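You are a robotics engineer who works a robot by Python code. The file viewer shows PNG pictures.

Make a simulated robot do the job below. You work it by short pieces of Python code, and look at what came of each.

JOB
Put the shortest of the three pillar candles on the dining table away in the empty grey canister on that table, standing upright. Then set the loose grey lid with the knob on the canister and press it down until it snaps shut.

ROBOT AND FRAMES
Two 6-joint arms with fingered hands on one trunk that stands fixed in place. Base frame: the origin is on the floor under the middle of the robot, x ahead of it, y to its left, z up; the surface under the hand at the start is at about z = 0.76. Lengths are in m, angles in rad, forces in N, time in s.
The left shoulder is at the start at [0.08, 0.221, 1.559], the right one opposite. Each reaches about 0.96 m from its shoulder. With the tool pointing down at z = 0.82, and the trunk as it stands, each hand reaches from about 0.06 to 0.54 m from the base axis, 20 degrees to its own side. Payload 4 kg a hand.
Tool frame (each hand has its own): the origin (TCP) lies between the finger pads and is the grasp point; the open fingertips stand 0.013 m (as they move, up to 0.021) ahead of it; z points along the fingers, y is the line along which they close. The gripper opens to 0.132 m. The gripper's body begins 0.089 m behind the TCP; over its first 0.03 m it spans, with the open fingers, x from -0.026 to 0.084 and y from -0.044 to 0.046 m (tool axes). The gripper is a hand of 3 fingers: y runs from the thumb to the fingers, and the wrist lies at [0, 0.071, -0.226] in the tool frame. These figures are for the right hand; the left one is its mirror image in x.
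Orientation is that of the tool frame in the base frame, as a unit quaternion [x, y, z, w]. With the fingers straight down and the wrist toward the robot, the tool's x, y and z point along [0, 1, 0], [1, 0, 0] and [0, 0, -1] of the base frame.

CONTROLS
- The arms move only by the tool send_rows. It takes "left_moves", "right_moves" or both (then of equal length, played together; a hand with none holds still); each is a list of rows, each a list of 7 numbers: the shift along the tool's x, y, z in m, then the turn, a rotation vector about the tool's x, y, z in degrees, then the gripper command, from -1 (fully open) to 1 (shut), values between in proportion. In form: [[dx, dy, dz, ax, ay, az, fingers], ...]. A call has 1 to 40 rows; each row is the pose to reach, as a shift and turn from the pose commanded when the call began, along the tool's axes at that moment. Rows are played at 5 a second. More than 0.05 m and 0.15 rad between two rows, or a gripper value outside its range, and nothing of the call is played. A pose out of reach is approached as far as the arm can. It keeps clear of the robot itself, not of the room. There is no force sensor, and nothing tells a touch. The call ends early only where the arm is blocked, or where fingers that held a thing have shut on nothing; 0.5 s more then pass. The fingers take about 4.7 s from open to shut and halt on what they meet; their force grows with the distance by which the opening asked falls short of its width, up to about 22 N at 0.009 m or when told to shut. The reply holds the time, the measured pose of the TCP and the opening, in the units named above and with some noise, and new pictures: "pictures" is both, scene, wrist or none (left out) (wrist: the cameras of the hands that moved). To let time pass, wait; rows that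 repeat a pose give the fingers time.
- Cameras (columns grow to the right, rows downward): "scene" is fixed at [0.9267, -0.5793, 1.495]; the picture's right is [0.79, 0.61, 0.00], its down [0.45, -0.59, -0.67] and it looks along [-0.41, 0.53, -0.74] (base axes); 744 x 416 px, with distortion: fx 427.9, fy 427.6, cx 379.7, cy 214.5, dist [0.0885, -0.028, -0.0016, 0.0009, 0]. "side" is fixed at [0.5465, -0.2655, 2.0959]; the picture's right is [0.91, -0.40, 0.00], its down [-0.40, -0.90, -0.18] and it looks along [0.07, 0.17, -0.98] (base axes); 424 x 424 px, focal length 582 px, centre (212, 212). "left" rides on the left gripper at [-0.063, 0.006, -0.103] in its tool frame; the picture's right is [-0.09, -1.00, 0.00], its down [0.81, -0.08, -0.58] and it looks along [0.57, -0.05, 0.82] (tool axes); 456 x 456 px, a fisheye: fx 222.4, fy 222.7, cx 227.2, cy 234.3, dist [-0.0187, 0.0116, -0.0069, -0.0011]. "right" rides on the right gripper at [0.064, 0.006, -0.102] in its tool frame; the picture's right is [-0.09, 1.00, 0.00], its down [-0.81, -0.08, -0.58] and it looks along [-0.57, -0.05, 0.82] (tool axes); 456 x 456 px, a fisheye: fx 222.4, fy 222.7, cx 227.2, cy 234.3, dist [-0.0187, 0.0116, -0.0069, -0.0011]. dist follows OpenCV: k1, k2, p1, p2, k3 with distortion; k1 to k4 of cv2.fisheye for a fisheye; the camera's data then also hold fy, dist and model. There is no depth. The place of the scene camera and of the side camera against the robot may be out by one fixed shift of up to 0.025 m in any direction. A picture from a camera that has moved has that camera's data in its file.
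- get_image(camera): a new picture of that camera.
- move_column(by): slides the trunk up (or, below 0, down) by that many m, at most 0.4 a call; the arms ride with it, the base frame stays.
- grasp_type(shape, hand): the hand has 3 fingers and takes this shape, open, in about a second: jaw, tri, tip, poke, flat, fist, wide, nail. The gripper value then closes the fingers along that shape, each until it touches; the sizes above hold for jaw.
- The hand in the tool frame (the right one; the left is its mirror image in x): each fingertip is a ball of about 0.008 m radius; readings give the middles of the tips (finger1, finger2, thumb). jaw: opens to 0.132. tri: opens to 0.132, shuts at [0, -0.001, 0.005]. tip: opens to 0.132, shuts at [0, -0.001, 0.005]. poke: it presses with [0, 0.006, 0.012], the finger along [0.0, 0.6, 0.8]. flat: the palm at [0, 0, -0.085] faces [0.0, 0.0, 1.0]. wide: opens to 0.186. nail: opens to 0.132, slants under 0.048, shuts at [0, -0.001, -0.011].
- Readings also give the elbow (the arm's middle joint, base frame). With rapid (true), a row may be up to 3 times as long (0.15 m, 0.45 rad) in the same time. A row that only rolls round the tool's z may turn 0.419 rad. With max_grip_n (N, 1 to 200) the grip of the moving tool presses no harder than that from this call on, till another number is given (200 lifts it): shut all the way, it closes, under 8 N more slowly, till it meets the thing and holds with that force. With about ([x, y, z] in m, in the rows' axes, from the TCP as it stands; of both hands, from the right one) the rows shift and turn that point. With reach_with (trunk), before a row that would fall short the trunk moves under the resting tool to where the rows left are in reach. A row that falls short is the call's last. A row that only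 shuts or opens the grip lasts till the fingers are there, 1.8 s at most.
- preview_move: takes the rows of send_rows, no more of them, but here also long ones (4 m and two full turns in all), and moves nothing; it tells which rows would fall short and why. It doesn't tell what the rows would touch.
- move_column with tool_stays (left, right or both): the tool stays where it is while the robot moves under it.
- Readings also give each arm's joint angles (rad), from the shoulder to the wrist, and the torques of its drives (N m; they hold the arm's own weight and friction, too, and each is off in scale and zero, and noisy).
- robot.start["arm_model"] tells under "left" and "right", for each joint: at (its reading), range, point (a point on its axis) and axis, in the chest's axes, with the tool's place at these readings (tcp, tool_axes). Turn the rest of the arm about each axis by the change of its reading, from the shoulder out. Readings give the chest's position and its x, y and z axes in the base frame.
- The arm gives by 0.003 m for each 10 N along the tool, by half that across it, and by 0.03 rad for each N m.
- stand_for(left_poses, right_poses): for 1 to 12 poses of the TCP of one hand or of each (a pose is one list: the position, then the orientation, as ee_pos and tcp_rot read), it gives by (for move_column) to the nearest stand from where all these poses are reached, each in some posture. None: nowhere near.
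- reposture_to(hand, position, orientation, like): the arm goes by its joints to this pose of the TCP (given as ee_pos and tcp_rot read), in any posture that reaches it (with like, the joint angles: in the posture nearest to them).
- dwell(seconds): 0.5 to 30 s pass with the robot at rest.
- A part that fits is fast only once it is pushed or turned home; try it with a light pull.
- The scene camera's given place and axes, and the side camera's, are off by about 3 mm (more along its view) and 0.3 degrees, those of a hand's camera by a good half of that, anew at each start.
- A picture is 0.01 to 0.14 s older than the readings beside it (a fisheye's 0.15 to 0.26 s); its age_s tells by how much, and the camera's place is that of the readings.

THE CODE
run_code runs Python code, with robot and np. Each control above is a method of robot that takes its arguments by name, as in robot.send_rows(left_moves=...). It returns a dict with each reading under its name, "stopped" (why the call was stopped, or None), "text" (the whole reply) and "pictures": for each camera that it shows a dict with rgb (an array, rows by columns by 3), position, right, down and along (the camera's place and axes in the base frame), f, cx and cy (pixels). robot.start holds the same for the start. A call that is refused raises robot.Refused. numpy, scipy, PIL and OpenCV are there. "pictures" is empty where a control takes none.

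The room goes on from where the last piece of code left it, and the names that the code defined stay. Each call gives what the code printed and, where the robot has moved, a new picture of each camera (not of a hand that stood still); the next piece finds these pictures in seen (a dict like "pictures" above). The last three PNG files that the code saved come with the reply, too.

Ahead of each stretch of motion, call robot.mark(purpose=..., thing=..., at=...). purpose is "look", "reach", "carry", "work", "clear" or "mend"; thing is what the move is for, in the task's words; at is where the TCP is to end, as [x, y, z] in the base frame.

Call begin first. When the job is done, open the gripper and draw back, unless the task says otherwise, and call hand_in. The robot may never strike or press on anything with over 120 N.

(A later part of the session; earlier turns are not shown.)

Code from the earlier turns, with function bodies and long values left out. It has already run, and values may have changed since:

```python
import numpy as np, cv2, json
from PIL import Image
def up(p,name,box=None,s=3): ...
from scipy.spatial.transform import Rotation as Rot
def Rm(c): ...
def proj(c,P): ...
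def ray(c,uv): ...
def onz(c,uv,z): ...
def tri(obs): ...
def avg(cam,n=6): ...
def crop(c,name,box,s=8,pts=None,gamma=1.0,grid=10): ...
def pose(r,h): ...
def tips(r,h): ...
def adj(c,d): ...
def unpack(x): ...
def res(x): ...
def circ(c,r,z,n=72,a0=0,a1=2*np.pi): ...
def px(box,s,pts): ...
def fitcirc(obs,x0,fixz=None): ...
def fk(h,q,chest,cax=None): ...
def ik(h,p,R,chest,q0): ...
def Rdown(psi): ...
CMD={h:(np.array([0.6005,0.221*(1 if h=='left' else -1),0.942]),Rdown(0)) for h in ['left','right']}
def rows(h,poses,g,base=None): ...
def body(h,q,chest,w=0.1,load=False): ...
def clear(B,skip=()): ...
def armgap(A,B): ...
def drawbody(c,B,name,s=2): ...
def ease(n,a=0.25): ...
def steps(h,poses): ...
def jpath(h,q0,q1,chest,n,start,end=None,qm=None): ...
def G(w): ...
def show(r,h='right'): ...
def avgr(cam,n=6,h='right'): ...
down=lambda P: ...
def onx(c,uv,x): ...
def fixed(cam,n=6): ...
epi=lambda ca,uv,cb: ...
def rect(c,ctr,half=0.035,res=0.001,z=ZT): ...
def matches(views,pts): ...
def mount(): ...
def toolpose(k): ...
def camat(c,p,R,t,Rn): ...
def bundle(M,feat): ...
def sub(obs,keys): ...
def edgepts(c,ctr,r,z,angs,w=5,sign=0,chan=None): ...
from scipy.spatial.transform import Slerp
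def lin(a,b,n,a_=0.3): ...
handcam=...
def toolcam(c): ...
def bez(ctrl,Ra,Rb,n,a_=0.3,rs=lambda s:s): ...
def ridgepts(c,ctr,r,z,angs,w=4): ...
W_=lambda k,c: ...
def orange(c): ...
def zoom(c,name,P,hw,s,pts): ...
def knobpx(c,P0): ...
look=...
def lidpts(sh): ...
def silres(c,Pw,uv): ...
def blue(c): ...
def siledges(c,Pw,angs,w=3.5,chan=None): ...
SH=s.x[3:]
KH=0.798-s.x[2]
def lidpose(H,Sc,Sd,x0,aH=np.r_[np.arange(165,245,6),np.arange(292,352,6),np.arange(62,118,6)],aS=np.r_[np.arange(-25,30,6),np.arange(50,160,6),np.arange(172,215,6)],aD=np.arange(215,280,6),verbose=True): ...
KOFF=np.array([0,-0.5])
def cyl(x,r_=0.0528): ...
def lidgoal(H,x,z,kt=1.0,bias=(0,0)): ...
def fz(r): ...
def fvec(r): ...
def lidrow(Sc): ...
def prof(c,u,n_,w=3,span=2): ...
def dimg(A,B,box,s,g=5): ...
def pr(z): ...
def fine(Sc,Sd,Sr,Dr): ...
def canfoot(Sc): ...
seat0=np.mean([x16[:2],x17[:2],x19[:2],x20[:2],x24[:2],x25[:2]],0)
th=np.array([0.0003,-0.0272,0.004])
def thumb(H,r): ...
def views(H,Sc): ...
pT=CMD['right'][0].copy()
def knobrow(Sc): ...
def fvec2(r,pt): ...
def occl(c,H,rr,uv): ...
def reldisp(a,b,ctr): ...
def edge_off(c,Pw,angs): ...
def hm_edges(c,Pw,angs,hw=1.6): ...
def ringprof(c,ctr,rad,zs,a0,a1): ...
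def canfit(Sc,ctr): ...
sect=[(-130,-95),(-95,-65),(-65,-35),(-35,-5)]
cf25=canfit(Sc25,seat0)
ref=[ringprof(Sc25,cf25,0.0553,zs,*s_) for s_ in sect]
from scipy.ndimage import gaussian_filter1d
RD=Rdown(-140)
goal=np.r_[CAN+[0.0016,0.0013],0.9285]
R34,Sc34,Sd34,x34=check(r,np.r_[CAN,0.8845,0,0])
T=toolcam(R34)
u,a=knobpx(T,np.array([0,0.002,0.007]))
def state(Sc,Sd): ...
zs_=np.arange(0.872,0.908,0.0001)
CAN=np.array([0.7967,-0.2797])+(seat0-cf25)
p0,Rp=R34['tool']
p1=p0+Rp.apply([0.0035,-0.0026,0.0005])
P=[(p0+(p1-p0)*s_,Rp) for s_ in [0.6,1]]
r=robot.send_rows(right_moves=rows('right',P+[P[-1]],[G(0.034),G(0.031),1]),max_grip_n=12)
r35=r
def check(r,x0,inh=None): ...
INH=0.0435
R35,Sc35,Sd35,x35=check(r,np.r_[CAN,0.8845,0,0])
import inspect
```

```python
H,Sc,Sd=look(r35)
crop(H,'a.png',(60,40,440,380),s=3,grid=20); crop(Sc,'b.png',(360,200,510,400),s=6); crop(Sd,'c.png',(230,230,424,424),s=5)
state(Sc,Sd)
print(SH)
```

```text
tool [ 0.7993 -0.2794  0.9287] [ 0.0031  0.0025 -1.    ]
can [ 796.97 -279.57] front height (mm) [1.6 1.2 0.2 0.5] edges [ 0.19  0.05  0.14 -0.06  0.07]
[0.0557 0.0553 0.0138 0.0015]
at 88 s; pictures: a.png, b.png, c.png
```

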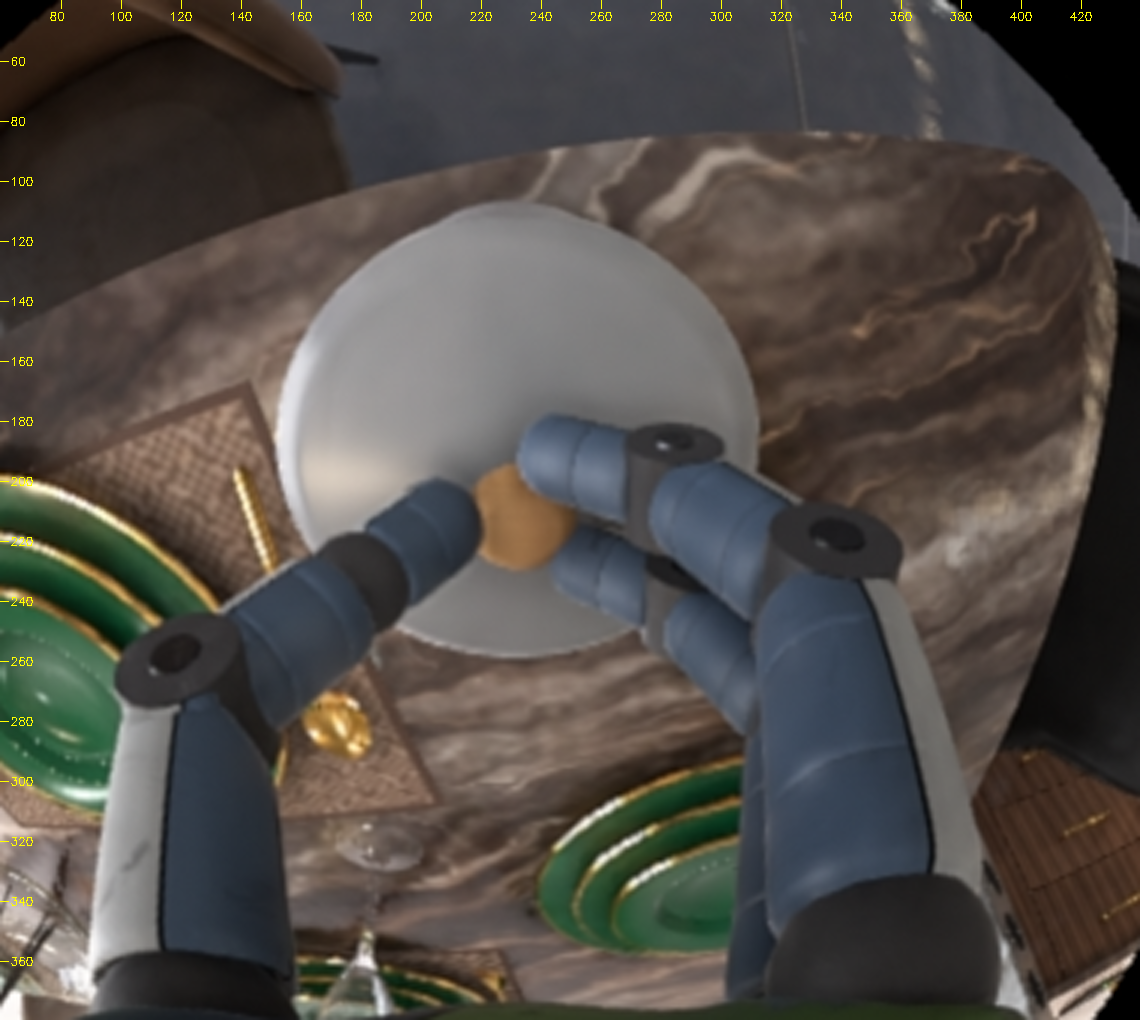

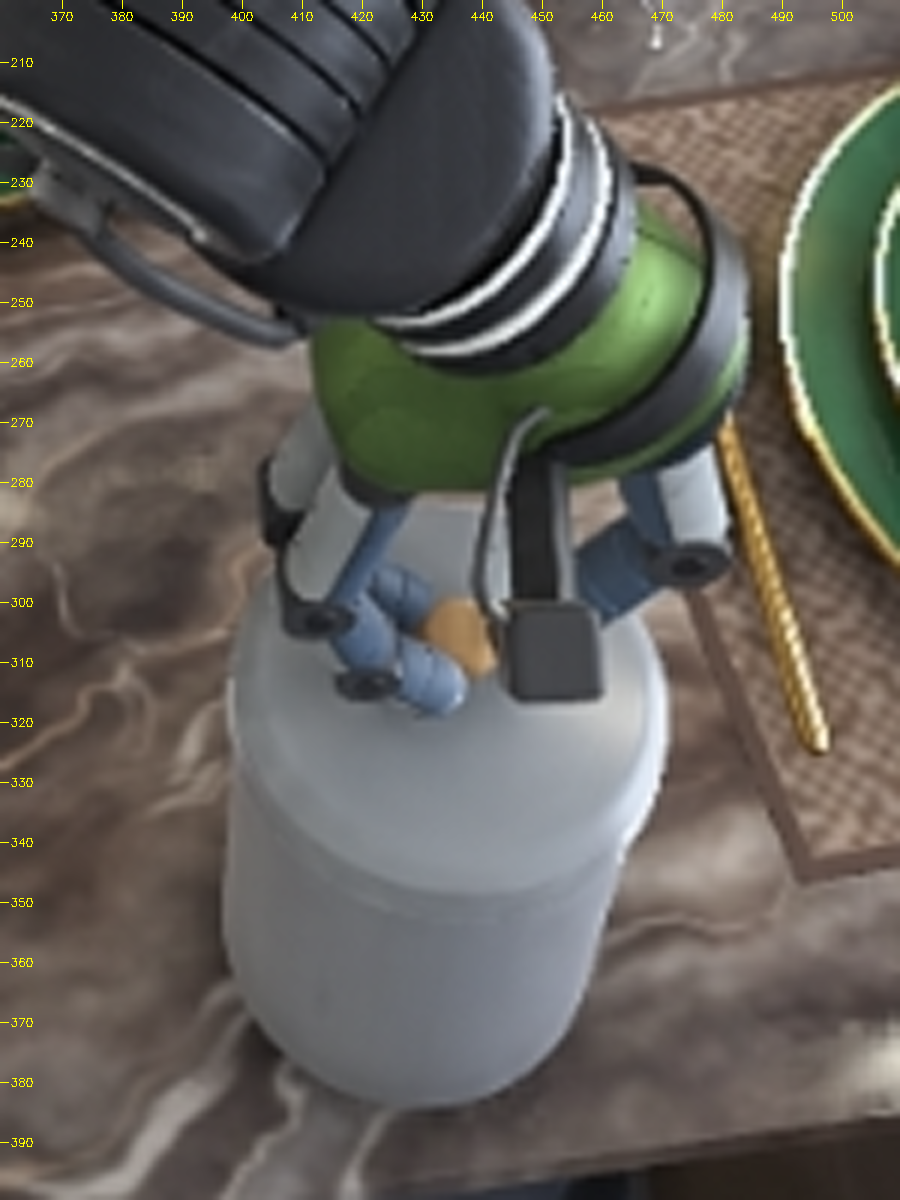

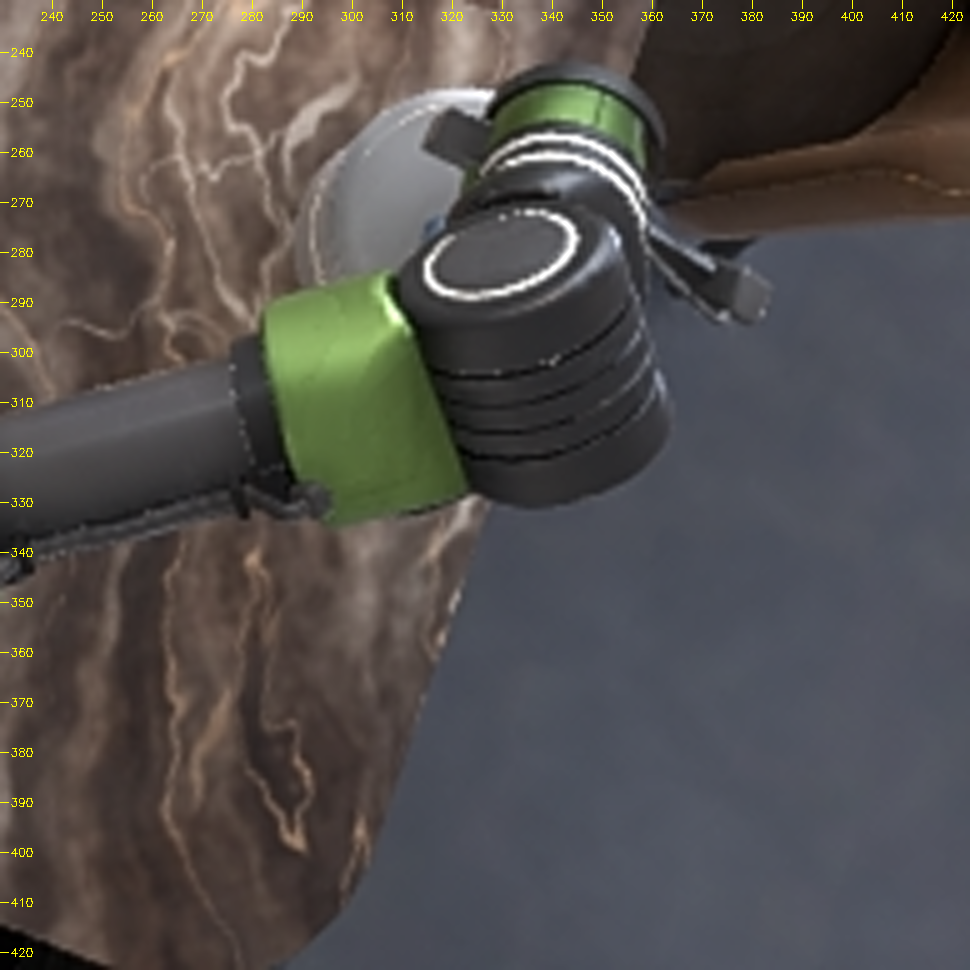

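```python
p0,R0=CMD['right']
tgt=p0+np.array([0,0,0.008])
robot.mark(purpose='mend',thing='grey lid',at=[float(v) for v in tgt])
ps=lin((p0,R0),(tgt,R0),6)
r36=robot.send_rows(right_moves=rows('right',ps,1.0),max_grip_n=12)
CMD['right']=(tgt,R0); show(r36)
R36,Sc36,Sd36,x36=check(r36,x35)
Image.fromarray(dimg(Sc35,Sc36,(380,250,490,400),7)).save('c.png')
```

```text
t 89.6 stopped None pos [ 0.7993 -0.2791  0.9369] z [ 0.0053  0.0019 -1.    ] psi -140.05 w 0.0109
 tips [[0.0115, 0.0111, 0.005], [-0.0122, 0.0158, 0.0046], [-0.0003, -0.0117, 0.0035]] 
 q [0.157, 0.97, 0.0, 0.904, 0.518, -1.391, 2.32] tau [0.41, 17.62, 0.23, 6.64, 0.53, 0.26, -0.03] chest [0.0036, 0.0005, 1.279]
tool [ 0.7991 -0.2791  0.9372] [ 0.0046  0.0018 -1.    ]
cmd [ 0.7994 -0.2791  0.9364] F [ 0.4 -0.  -0.2] chest tilt -0.0032
lid bottom centre [ 0.7967 -0.2792  0.8929] off [0.1891 0.9864] tilt deg [-0.352  -1.5461] rms 0.17125445275809492
in hand 0.044373027170957924
can [ 796.97 -279.57] front height (mm) [-5.  -5.  -4.8  6. ] edges [-0.23  0.61 -0.15 -0.19  0.57]
at 90 s; pictures: scene, right, side, a.png, b.png, c.png
```

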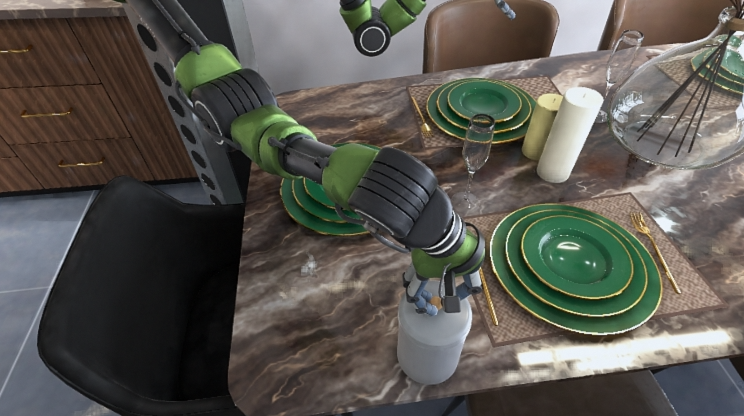

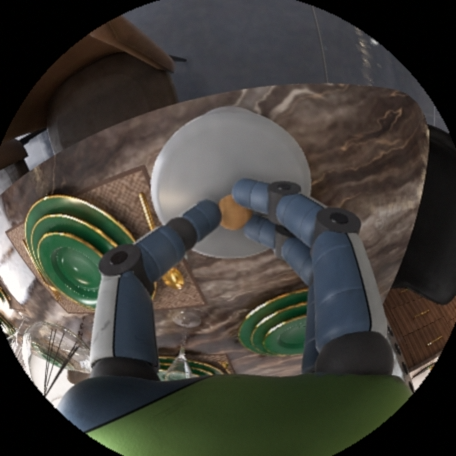

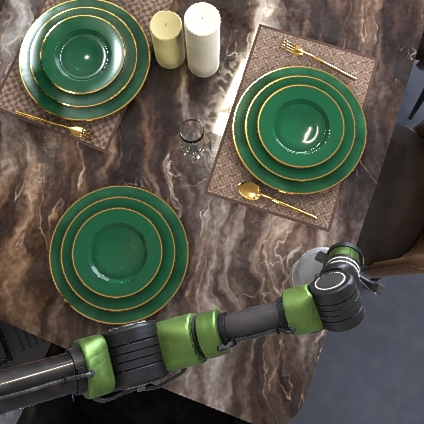

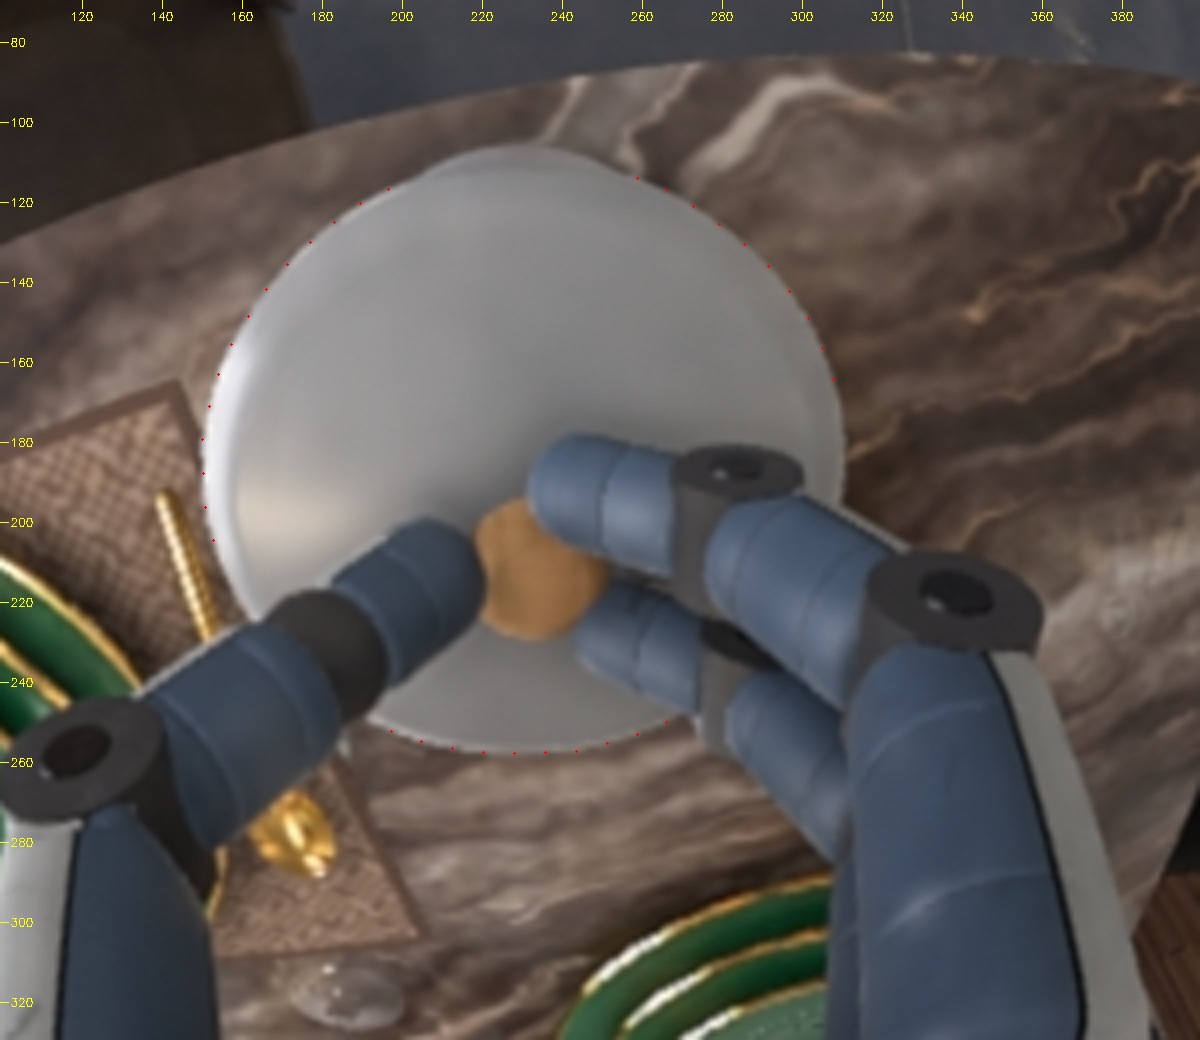

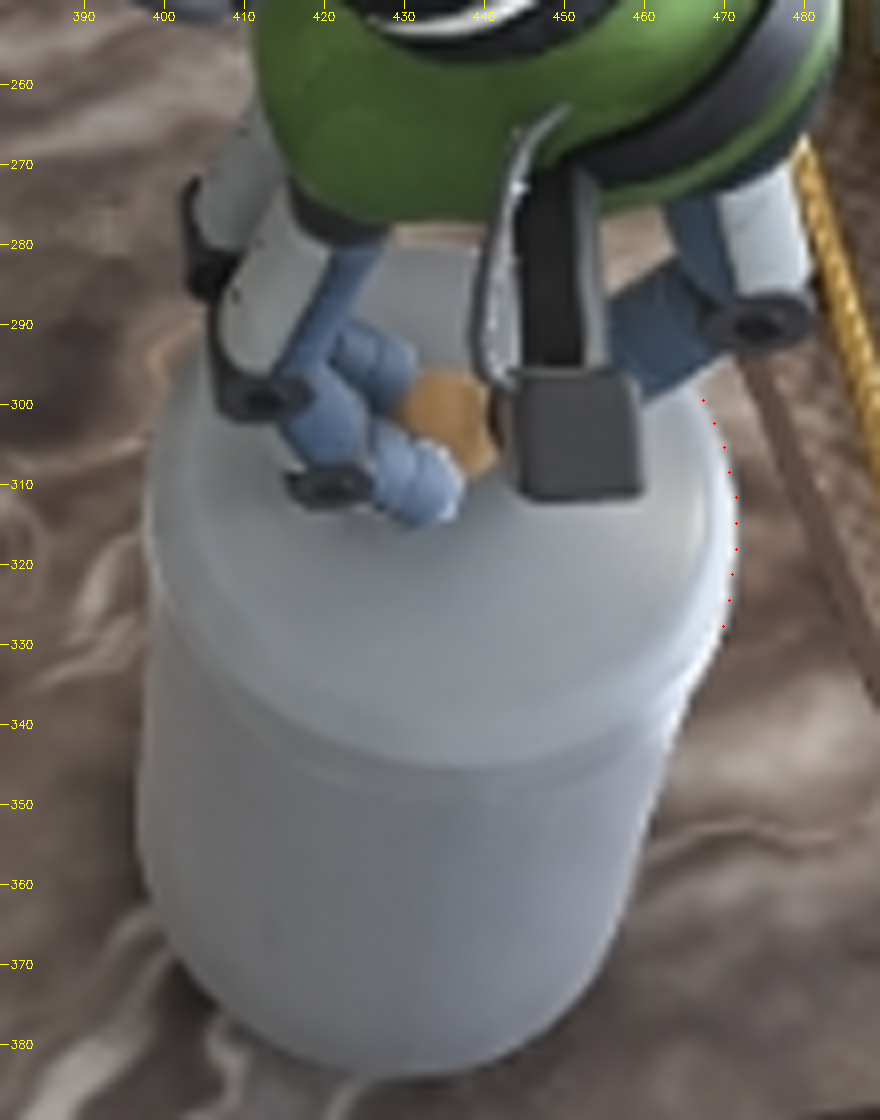

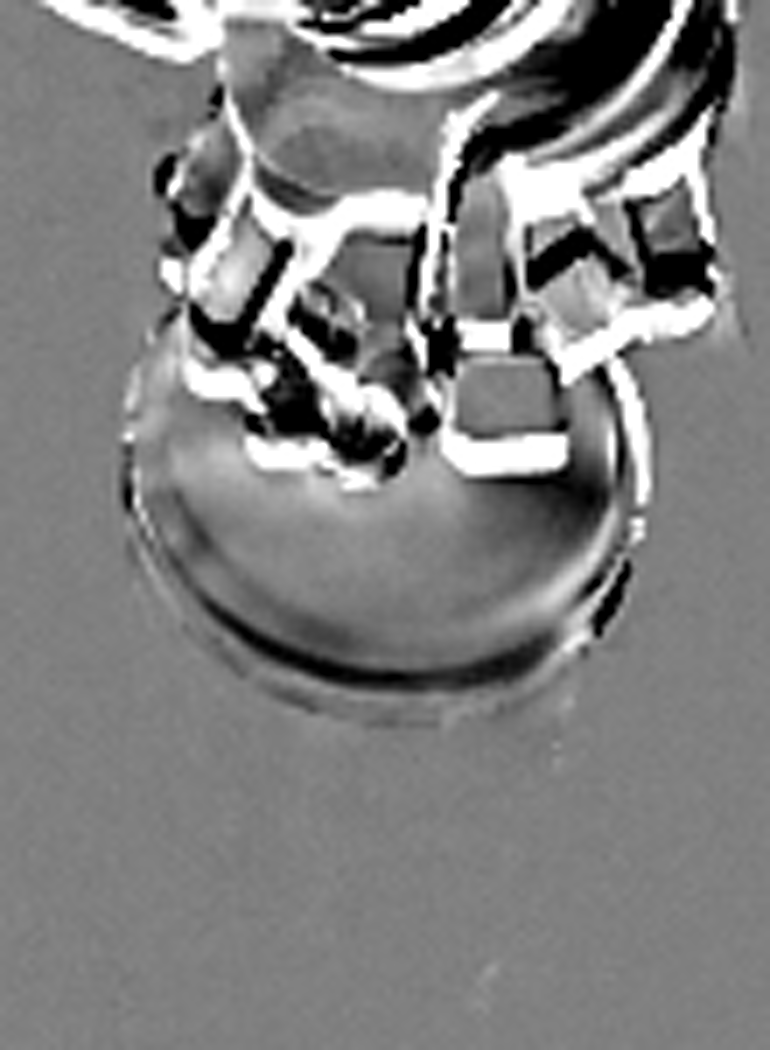

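```python
print(x35[:3],np.degrees(x35[3:]),KH,KOFF,CAN)
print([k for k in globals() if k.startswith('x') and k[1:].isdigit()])
for k in sorted([k for k in globals() if k.startswith('x') and k[1:].isdigit()],key=lambda s:int(s[1:])):
    v=globals()[k]
    try: print(k,np.round(v[:3],4),np.degrees(v[3:]).round(2))
    except Exception as e: pass
pg,Rg=lidgoal(R36,x36,0.898); print(pg,Rg.apply([0,0,1]))
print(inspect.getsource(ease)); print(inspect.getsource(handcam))
```

```text
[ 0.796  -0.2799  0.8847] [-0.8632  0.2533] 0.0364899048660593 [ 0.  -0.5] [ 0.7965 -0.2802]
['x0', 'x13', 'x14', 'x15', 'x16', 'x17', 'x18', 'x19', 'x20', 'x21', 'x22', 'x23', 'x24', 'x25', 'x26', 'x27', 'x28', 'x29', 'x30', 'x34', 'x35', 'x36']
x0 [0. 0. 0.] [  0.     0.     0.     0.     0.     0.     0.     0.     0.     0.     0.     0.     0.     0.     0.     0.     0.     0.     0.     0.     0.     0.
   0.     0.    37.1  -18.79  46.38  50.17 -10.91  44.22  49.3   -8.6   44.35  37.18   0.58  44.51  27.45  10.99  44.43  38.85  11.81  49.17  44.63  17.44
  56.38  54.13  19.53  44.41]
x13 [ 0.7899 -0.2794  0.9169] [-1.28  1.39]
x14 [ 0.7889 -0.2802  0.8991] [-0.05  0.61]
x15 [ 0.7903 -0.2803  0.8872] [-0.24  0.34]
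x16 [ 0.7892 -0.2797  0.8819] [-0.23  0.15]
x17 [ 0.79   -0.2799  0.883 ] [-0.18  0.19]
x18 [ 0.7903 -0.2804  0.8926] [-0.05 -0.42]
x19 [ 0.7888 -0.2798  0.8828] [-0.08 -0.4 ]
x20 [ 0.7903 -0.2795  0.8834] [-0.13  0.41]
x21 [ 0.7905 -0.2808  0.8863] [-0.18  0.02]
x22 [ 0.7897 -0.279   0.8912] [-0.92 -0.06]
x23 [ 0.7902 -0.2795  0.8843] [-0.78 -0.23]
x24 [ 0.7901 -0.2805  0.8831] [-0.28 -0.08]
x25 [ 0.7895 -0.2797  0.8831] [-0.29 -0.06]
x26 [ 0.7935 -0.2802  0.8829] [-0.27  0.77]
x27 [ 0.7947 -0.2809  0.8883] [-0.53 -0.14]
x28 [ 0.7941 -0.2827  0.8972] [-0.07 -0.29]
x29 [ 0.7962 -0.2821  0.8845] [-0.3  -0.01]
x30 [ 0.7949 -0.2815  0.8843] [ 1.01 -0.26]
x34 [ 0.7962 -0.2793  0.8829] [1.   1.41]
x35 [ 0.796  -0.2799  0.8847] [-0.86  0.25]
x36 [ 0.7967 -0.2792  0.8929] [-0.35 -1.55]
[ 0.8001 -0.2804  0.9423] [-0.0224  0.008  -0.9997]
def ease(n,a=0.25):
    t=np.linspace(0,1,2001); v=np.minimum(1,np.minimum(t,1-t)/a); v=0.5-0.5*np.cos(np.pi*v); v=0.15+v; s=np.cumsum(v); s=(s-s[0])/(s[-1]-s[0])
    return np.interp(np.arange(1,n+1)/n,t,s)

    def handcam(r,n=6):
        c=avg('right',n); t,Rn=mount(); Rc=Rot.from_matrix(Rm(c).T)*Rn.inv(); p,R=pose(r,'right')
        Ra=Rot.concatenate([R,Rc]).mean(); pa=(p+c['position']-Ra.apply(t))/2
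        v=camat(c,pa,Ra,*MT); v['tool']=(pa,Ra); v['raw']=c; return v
at 90 s; pictures: none, as the robot has not moved
```

```python
p0,R0=CMD['right']
pg,Rg=lidgoal(R36,x36,0.8985,kt=0.6)
# keep the command-minus-actual offset of the arm
Rg=Rg*(R36['tool'][1].inv()*R0)
top=np.array([pg[0],pg[1],pg[2]+0.037])
robot.mark(purpose='mend',thing='grey lid',at=[float(v) for v in pg])
up=bez([p0,p0+[0,0,0.02],top-[0,0,0.01],top],R0,Rg,6,rs=lambda s:(s-0.2)/0.8)
dn=lin((top,Rg),(pg,Rg),6)
r37=robot.send_rows(right_moves=rows('right',up+dn,1.0),max_grip_n=12)
CMD['right']=(pg,Rg); show(r37)
INH=0.0445
R37,Sc37,Sd37,x37=check(r37,np.r_[CAN,0.898,0,0])
```

```text
t 92.5 stopped None pos [ 0.8013 -0.2796  0.9457] z [-0.0155  0.0094 -0.9998] psi -139.95 w 0.011
 tips [[0.0121, 0.0097, 0.0036], [-0.0121, 0.015, 0.0048], [0.0, -0.0116, 0.0044]] 
 q [0.159, 1.002, 0.0, 0.866, 0.522, -1.403, 2.327] tau [0.04, 17.47, 0.41, 6.98, 0.52, 0.31, -0.06] chest [0.0036, 0.0005, 1.279]
tool [ 0.8005 -0.2792  0.9451] [-0.0157  0.0081 -0.9998]
cmd [ 0.7996 -0.2803  0.9428] F [ 0.2 -0.2 -0.3] chest tilt -0.0032
lid bottom centre [ 0.7964 -0.2787  0.9011] off [-0.0375  1.5396] tilt deg [0.281  1.0284] rms 0.3424023666290736
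in hand 0.04401883866599876
can [ 796.96 -279.57] front height (mm) [ 4.7 -2.5 -4.5 -5. ] edges [ 0.65  0.53 -0.18 -0.48  0.75]
at 92 s; pictures: scene, right, side, a.png, b.png
```

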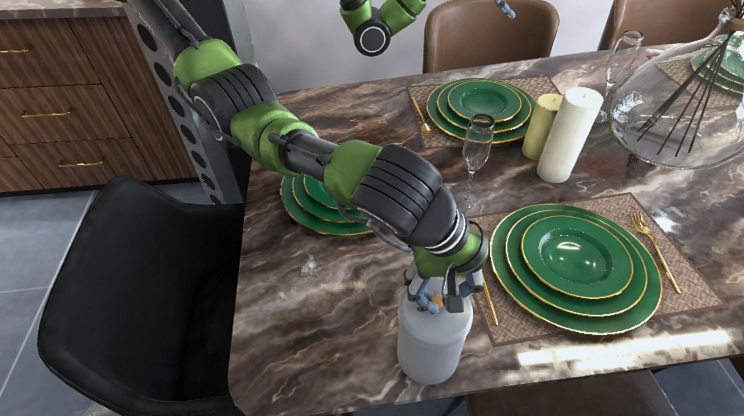

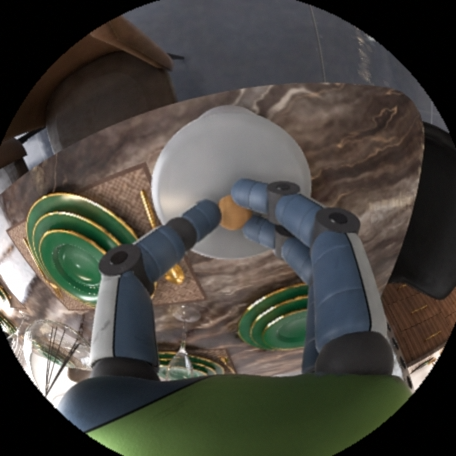

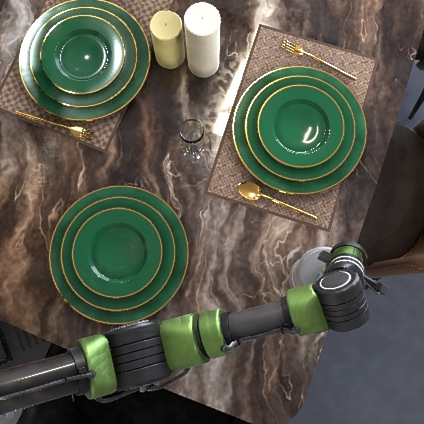

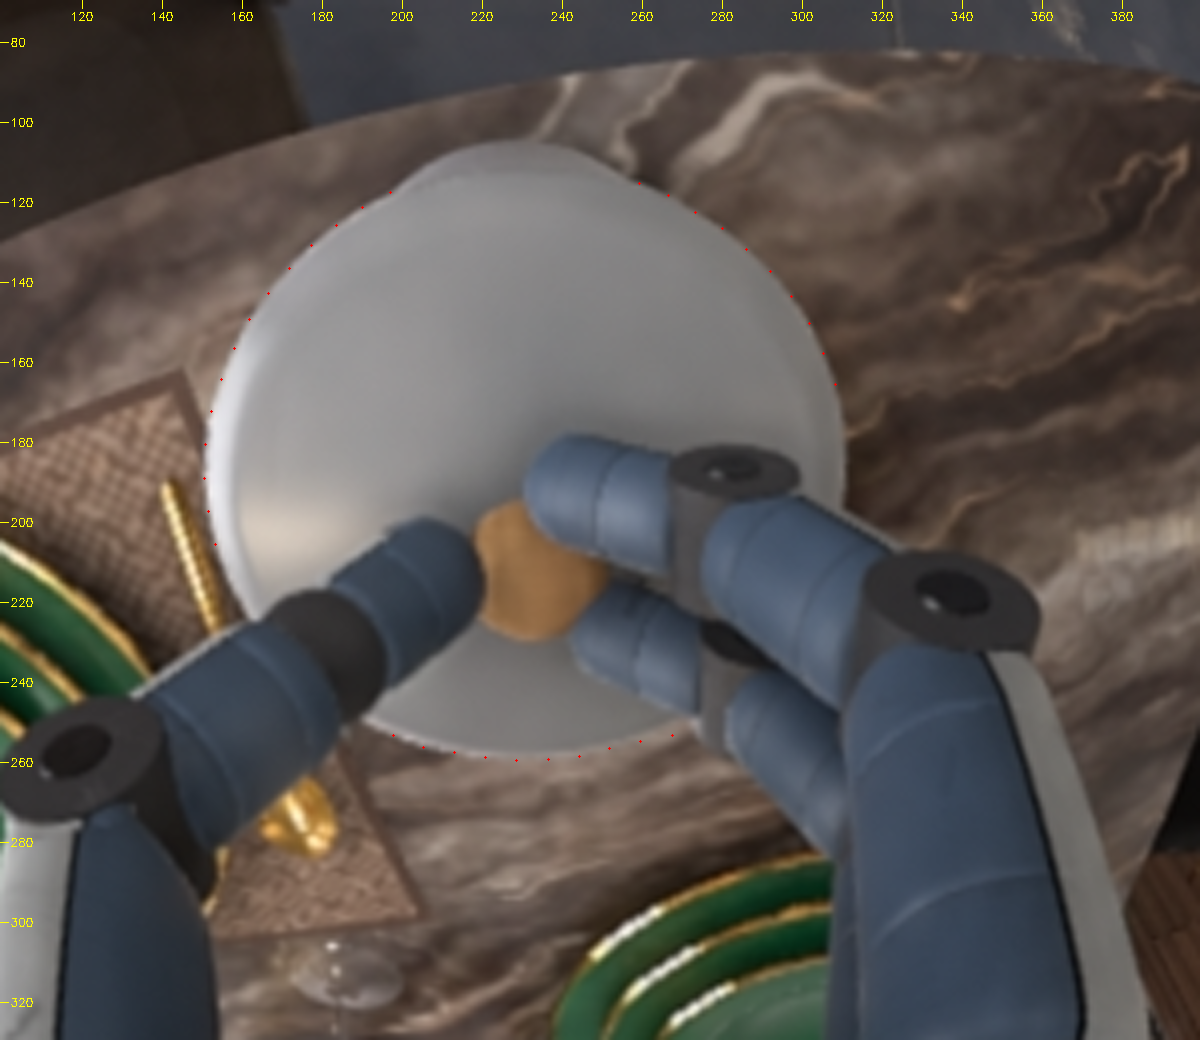

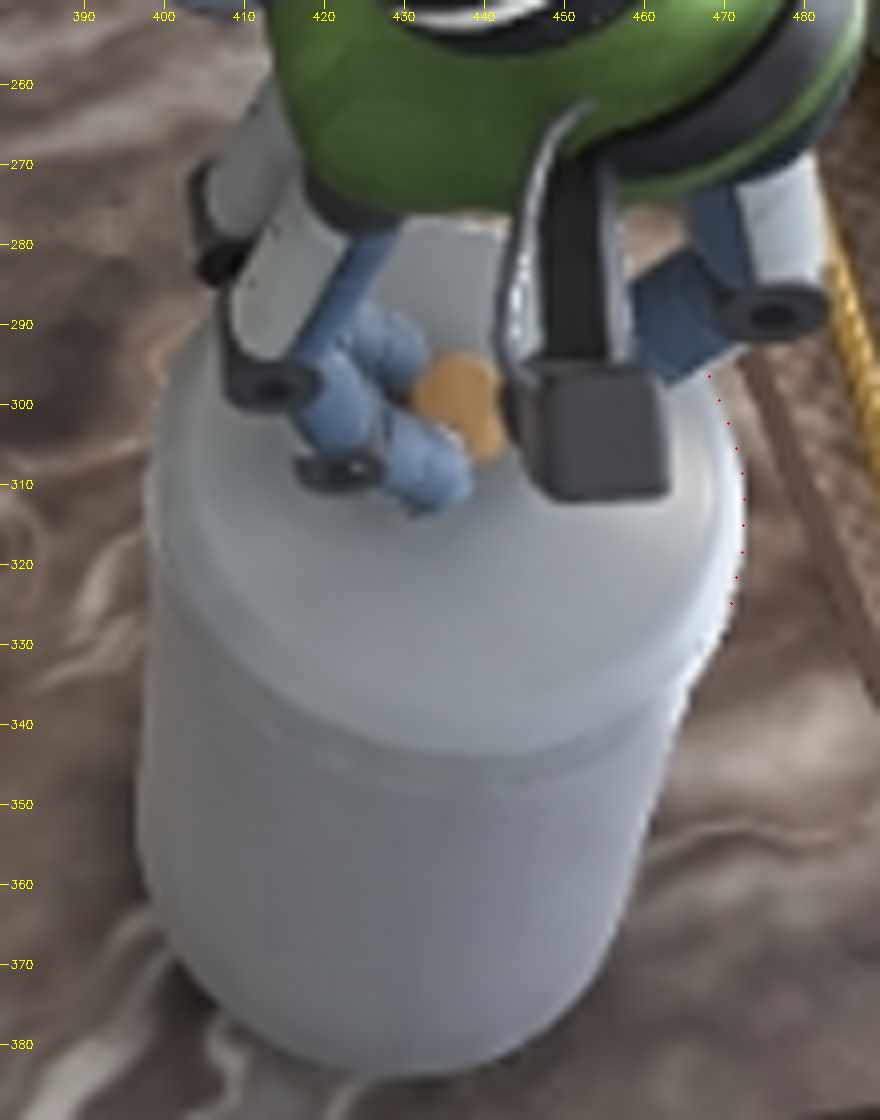

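```python
for aS in [np.r_[np.arange(-25,25,5)], np.r_[np.arange(-30,30,4),np.arange(165,215,4)], np.r_[np.arange(-25,30,6),np.arange(50,160,6),np.arange(172,215,6)]]:
    for aH in [np.r_[np.arange(165,245,6),np.arange(292,352,6),np.arange(62,118,6)], np.r_[np.arange(160,240,3),np.arange(295,360,3),np.arange(60,120,3)]]:
        x,E=lidpose(R37,Sc37,Sd37,x37,aH=aH,aS=aS)
Pw=Rot.from_rotvec([x[3],x[4],0]).apply(lidpts(SH))+x[:3]
for c_,e in E: print(np.round(silres(c_,Pw,e),1))
crop(Sc37,'b.png',(380,250,490,390),s=8,pts=[E[1][1]]); crop(Sd37,'c.png',(275,235,375,315),s=10,pts=[E[2][1]])
Image.fromarray(dimg(R36,R37,(130,90,330,280),5)).save('a.png')
```

```text
lid bottom centre [ 0.7964 -0.2787  0.9011] off [-0.0374  1.537 ] tilt deg [0.2746 1.0296] rms 0.35541976287055815
lid bottom centre [ 0.7965 -0.2785  0.9008] off [0.0256 1.6759] tilt deg [0.6867 0.8948] rms 0.3626328126814177
lid bottom centre [ 0.7964 -0.2787  0.9011] off [-0.0421  1.5309] tilt deg [0.2749 1.0322] rms 0.43641669065040056
lid bottom centre [ 0.7965 -0.2785  0.9008] off [0.0173 1.6641] tilt deg [0.7392 0.9077] rms 0.41940618431419885
lid bottom centre [ 0.7962 -0.2789  0.9056] off [-0.2433  1.3311] tilt deg [-5.5538 -2.1199] rms 2.3301921834456603
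lid bottom centre [ 0.7965 -0.2785  0.901 ] off [-0.0112  1.6645] tilt deg [0.4043 0.888 ] rms 0.8145197455431388
[ 0.1  0.1 -0.2 -0.2 -0.1 -0.4  0.   0.1 -0.1  0.3 -0.2 -0.3 -0.4 -0.3 -0.4 -0.2 -0.1 -0.2  0.1  0.   0.3  0.5  0.3  0.3  0.2  0.2  0.1  0.1  0.1 -0.1 -0.2
  0.1  0.3  0.3  0.2  0.1  0.1  0.1  0.1  0.1  0.  -0.2 -0.3 -0.3 -0.4 -0.4 -0.6 -0.7 -0.7  1.5  1.9  1.3 -0.2 -0.3 -0.1 -0.2 -0.  -0.1 -0.  -0.2 -0.  -0.2
  0.   0.2  0.   0.2  0.4  0.3  0.2]
[-0.2 -0.4 -0.6 -0.4 -0.4 -0.3  0.1  0.2  0.4  0.3 -2.4 -2.1 -2.2 -2.3 -1.6  1.6 -1.1  1.5 -2.1 -2.3  1.3  1.5 -2.1 -2.2  1.3 -2.1 -1.9 -1.8 -1.5  0.1  0.1
  0.  -0.3  0.2  0.4 -1.1  0.5]
[-0.4 -0.4 -0.4 -0.1 -0.3 -0.3 -0.5 -0.5 -0.8 -0.8 -0.7]
at 92 s; pictures: b.png, c.png, a.png
```

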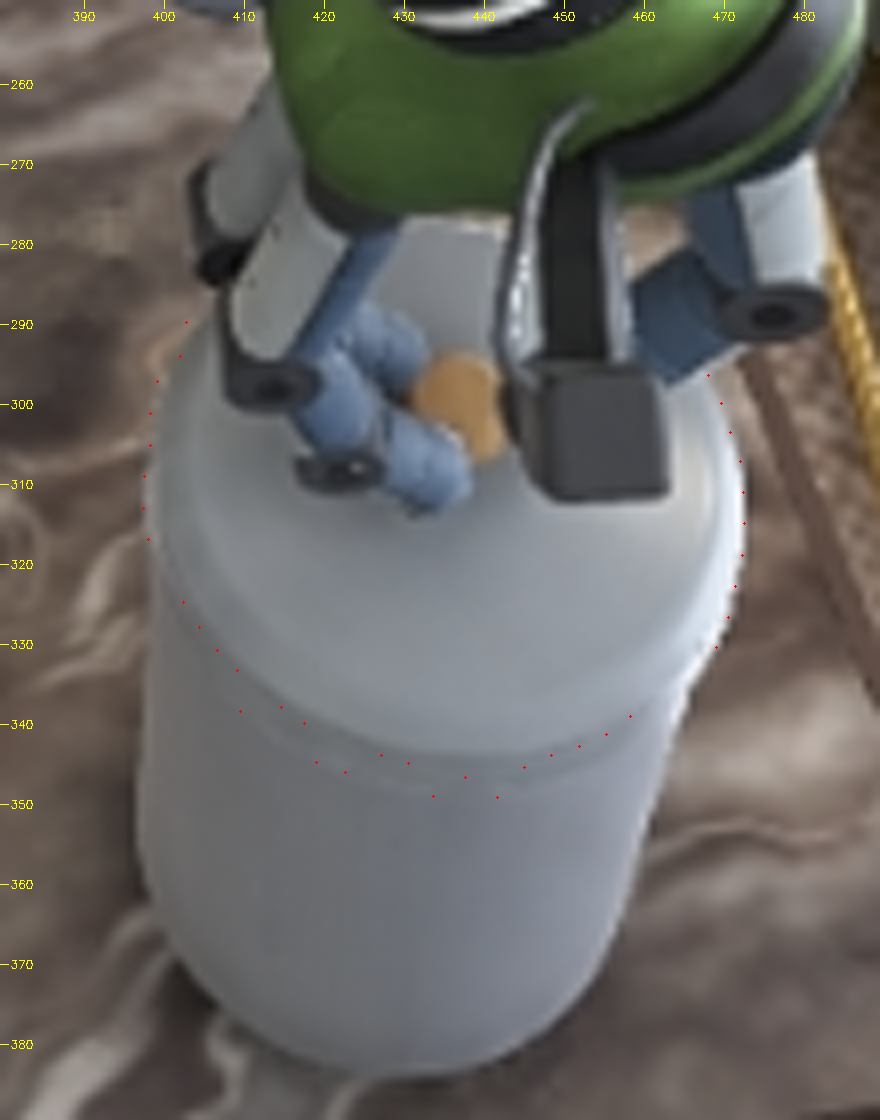

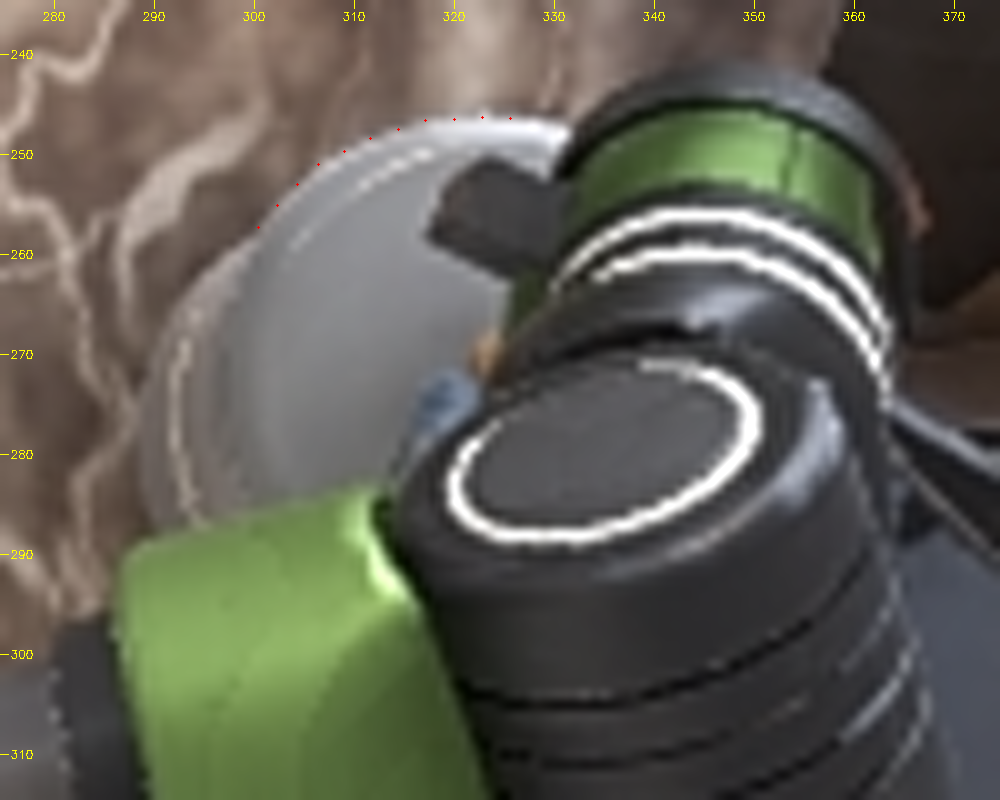

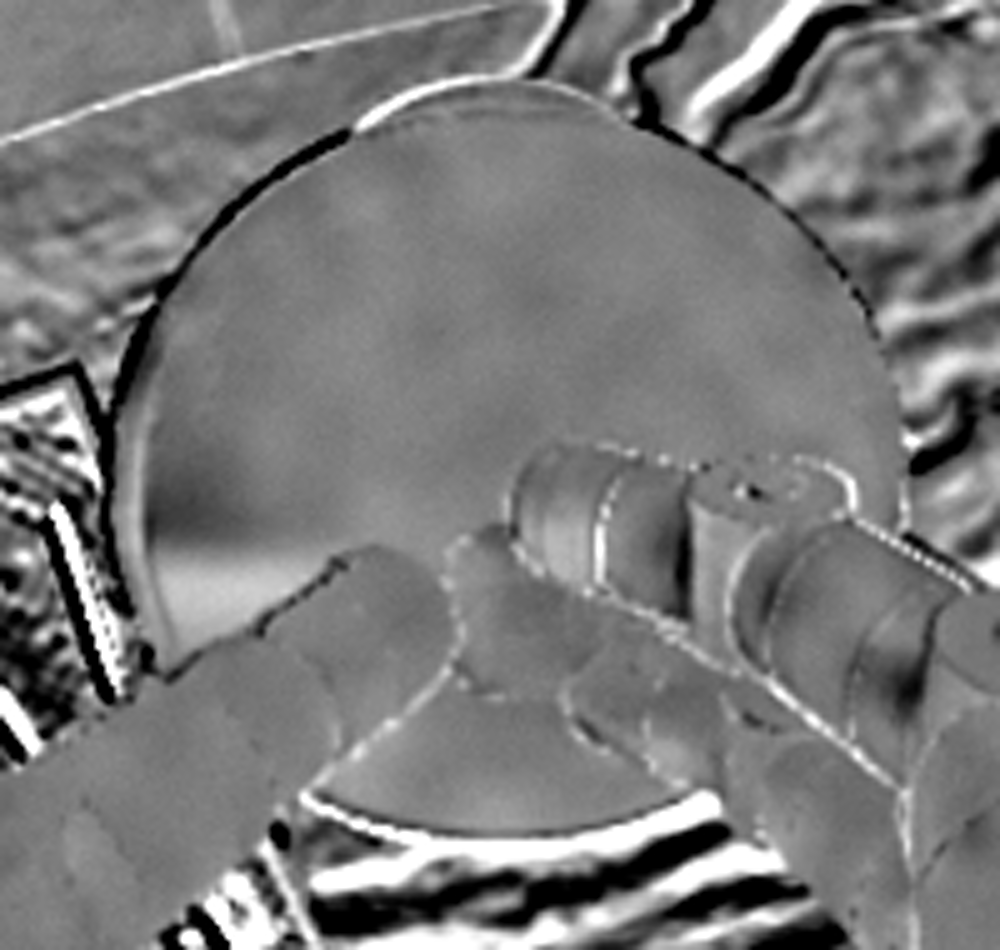

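```python
p0,R0=CMD['right']
xx=np.r_[0.7965,-0.2787,0.9008,np.radians([0.4,0.95])]
pa,Ra=lidgoal(R37,xx,0.8965,kt=0.7,bias=(0,0.0003))
d=p0-R37['tool'][0]; Ra=Ra*(R37['tool'][1].inv()*R0)
pa=pa+d; pb=pa+[0,0,-0.0105]
print(pa,pb,Ra.apply([0,0,1]))
robot.mark(purpose='carry',thing='grey lid',at=[float(v) for v in pb])
sl=Slerp([0,1],Rot.concatenate([R0,Ra]))
ps=[(p0+(pa-p0)*np.array([.7,.7,.35]),sl(0.6)),(pa,Ra)]+[(pa+(pb-pa)*s,Ra) for s in (0.3,0.6,0.85,1.0)]
r38=robot.send_rows(right_moves=rows('right',ps,1.0),max_grip_n=12)
CMD['right']=(pb,Ra); show(r38)
R38,Sc38,Sd38,x38=check(r38,np.r_[CAN,0.886,0,0])
Image.fromarray(dimg(Sc35,Sc38,(380,250,490,400),7)).save('c.png')
```

```text
[ 0.7991 -0.2813  0.9386] [ 0.7991 -0.2813  0.9281] [-0.0001  0.0005 -1.    ]
t 94.3 stopped None pos [ 0.7996 -0.2801  0.9284] z [-0.0029  0.008  -1.    ] psi -140.06 w 0.0099
 tips [[0.0125, 0.0093, 0.0039], [-0.0121, 0.015, 0.0048], [0.0, -0.0116, 0.0044]] 
 q [0.161, 0.976, 0.0, 0.871, 0.525, -1.374, 2.307] tau [1.25, 17.32, 0.21, 5.89, -0.05, 0.15, -0.2] chest [0.0035, 0.0008, 1.279]
tool [ 0.7992 -0.2803  0.9291] [-0.0032  0.0068 -1.    ]
cmd [ 0.7991 -0.2813  0.9281] F [0.7 1.7 1.3] chest tilt -0.0031
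lid bottom centre [ 0.7956 -0.28    0.8849] off [-0.8254  0.174 ] tilt deg [-0.5925  0.1761] rms 0.2658871370675139
in hand 0.04417066656677582
can [ 796.96 -279.59] front height (mm) [-2.  -0.5 -0.4  1.3] edges [-0.27 -0.49 -0.36  0.42 -0.2 ]
at 94 s; pictures: scene, right, side, a.png, b.png, c.png
```

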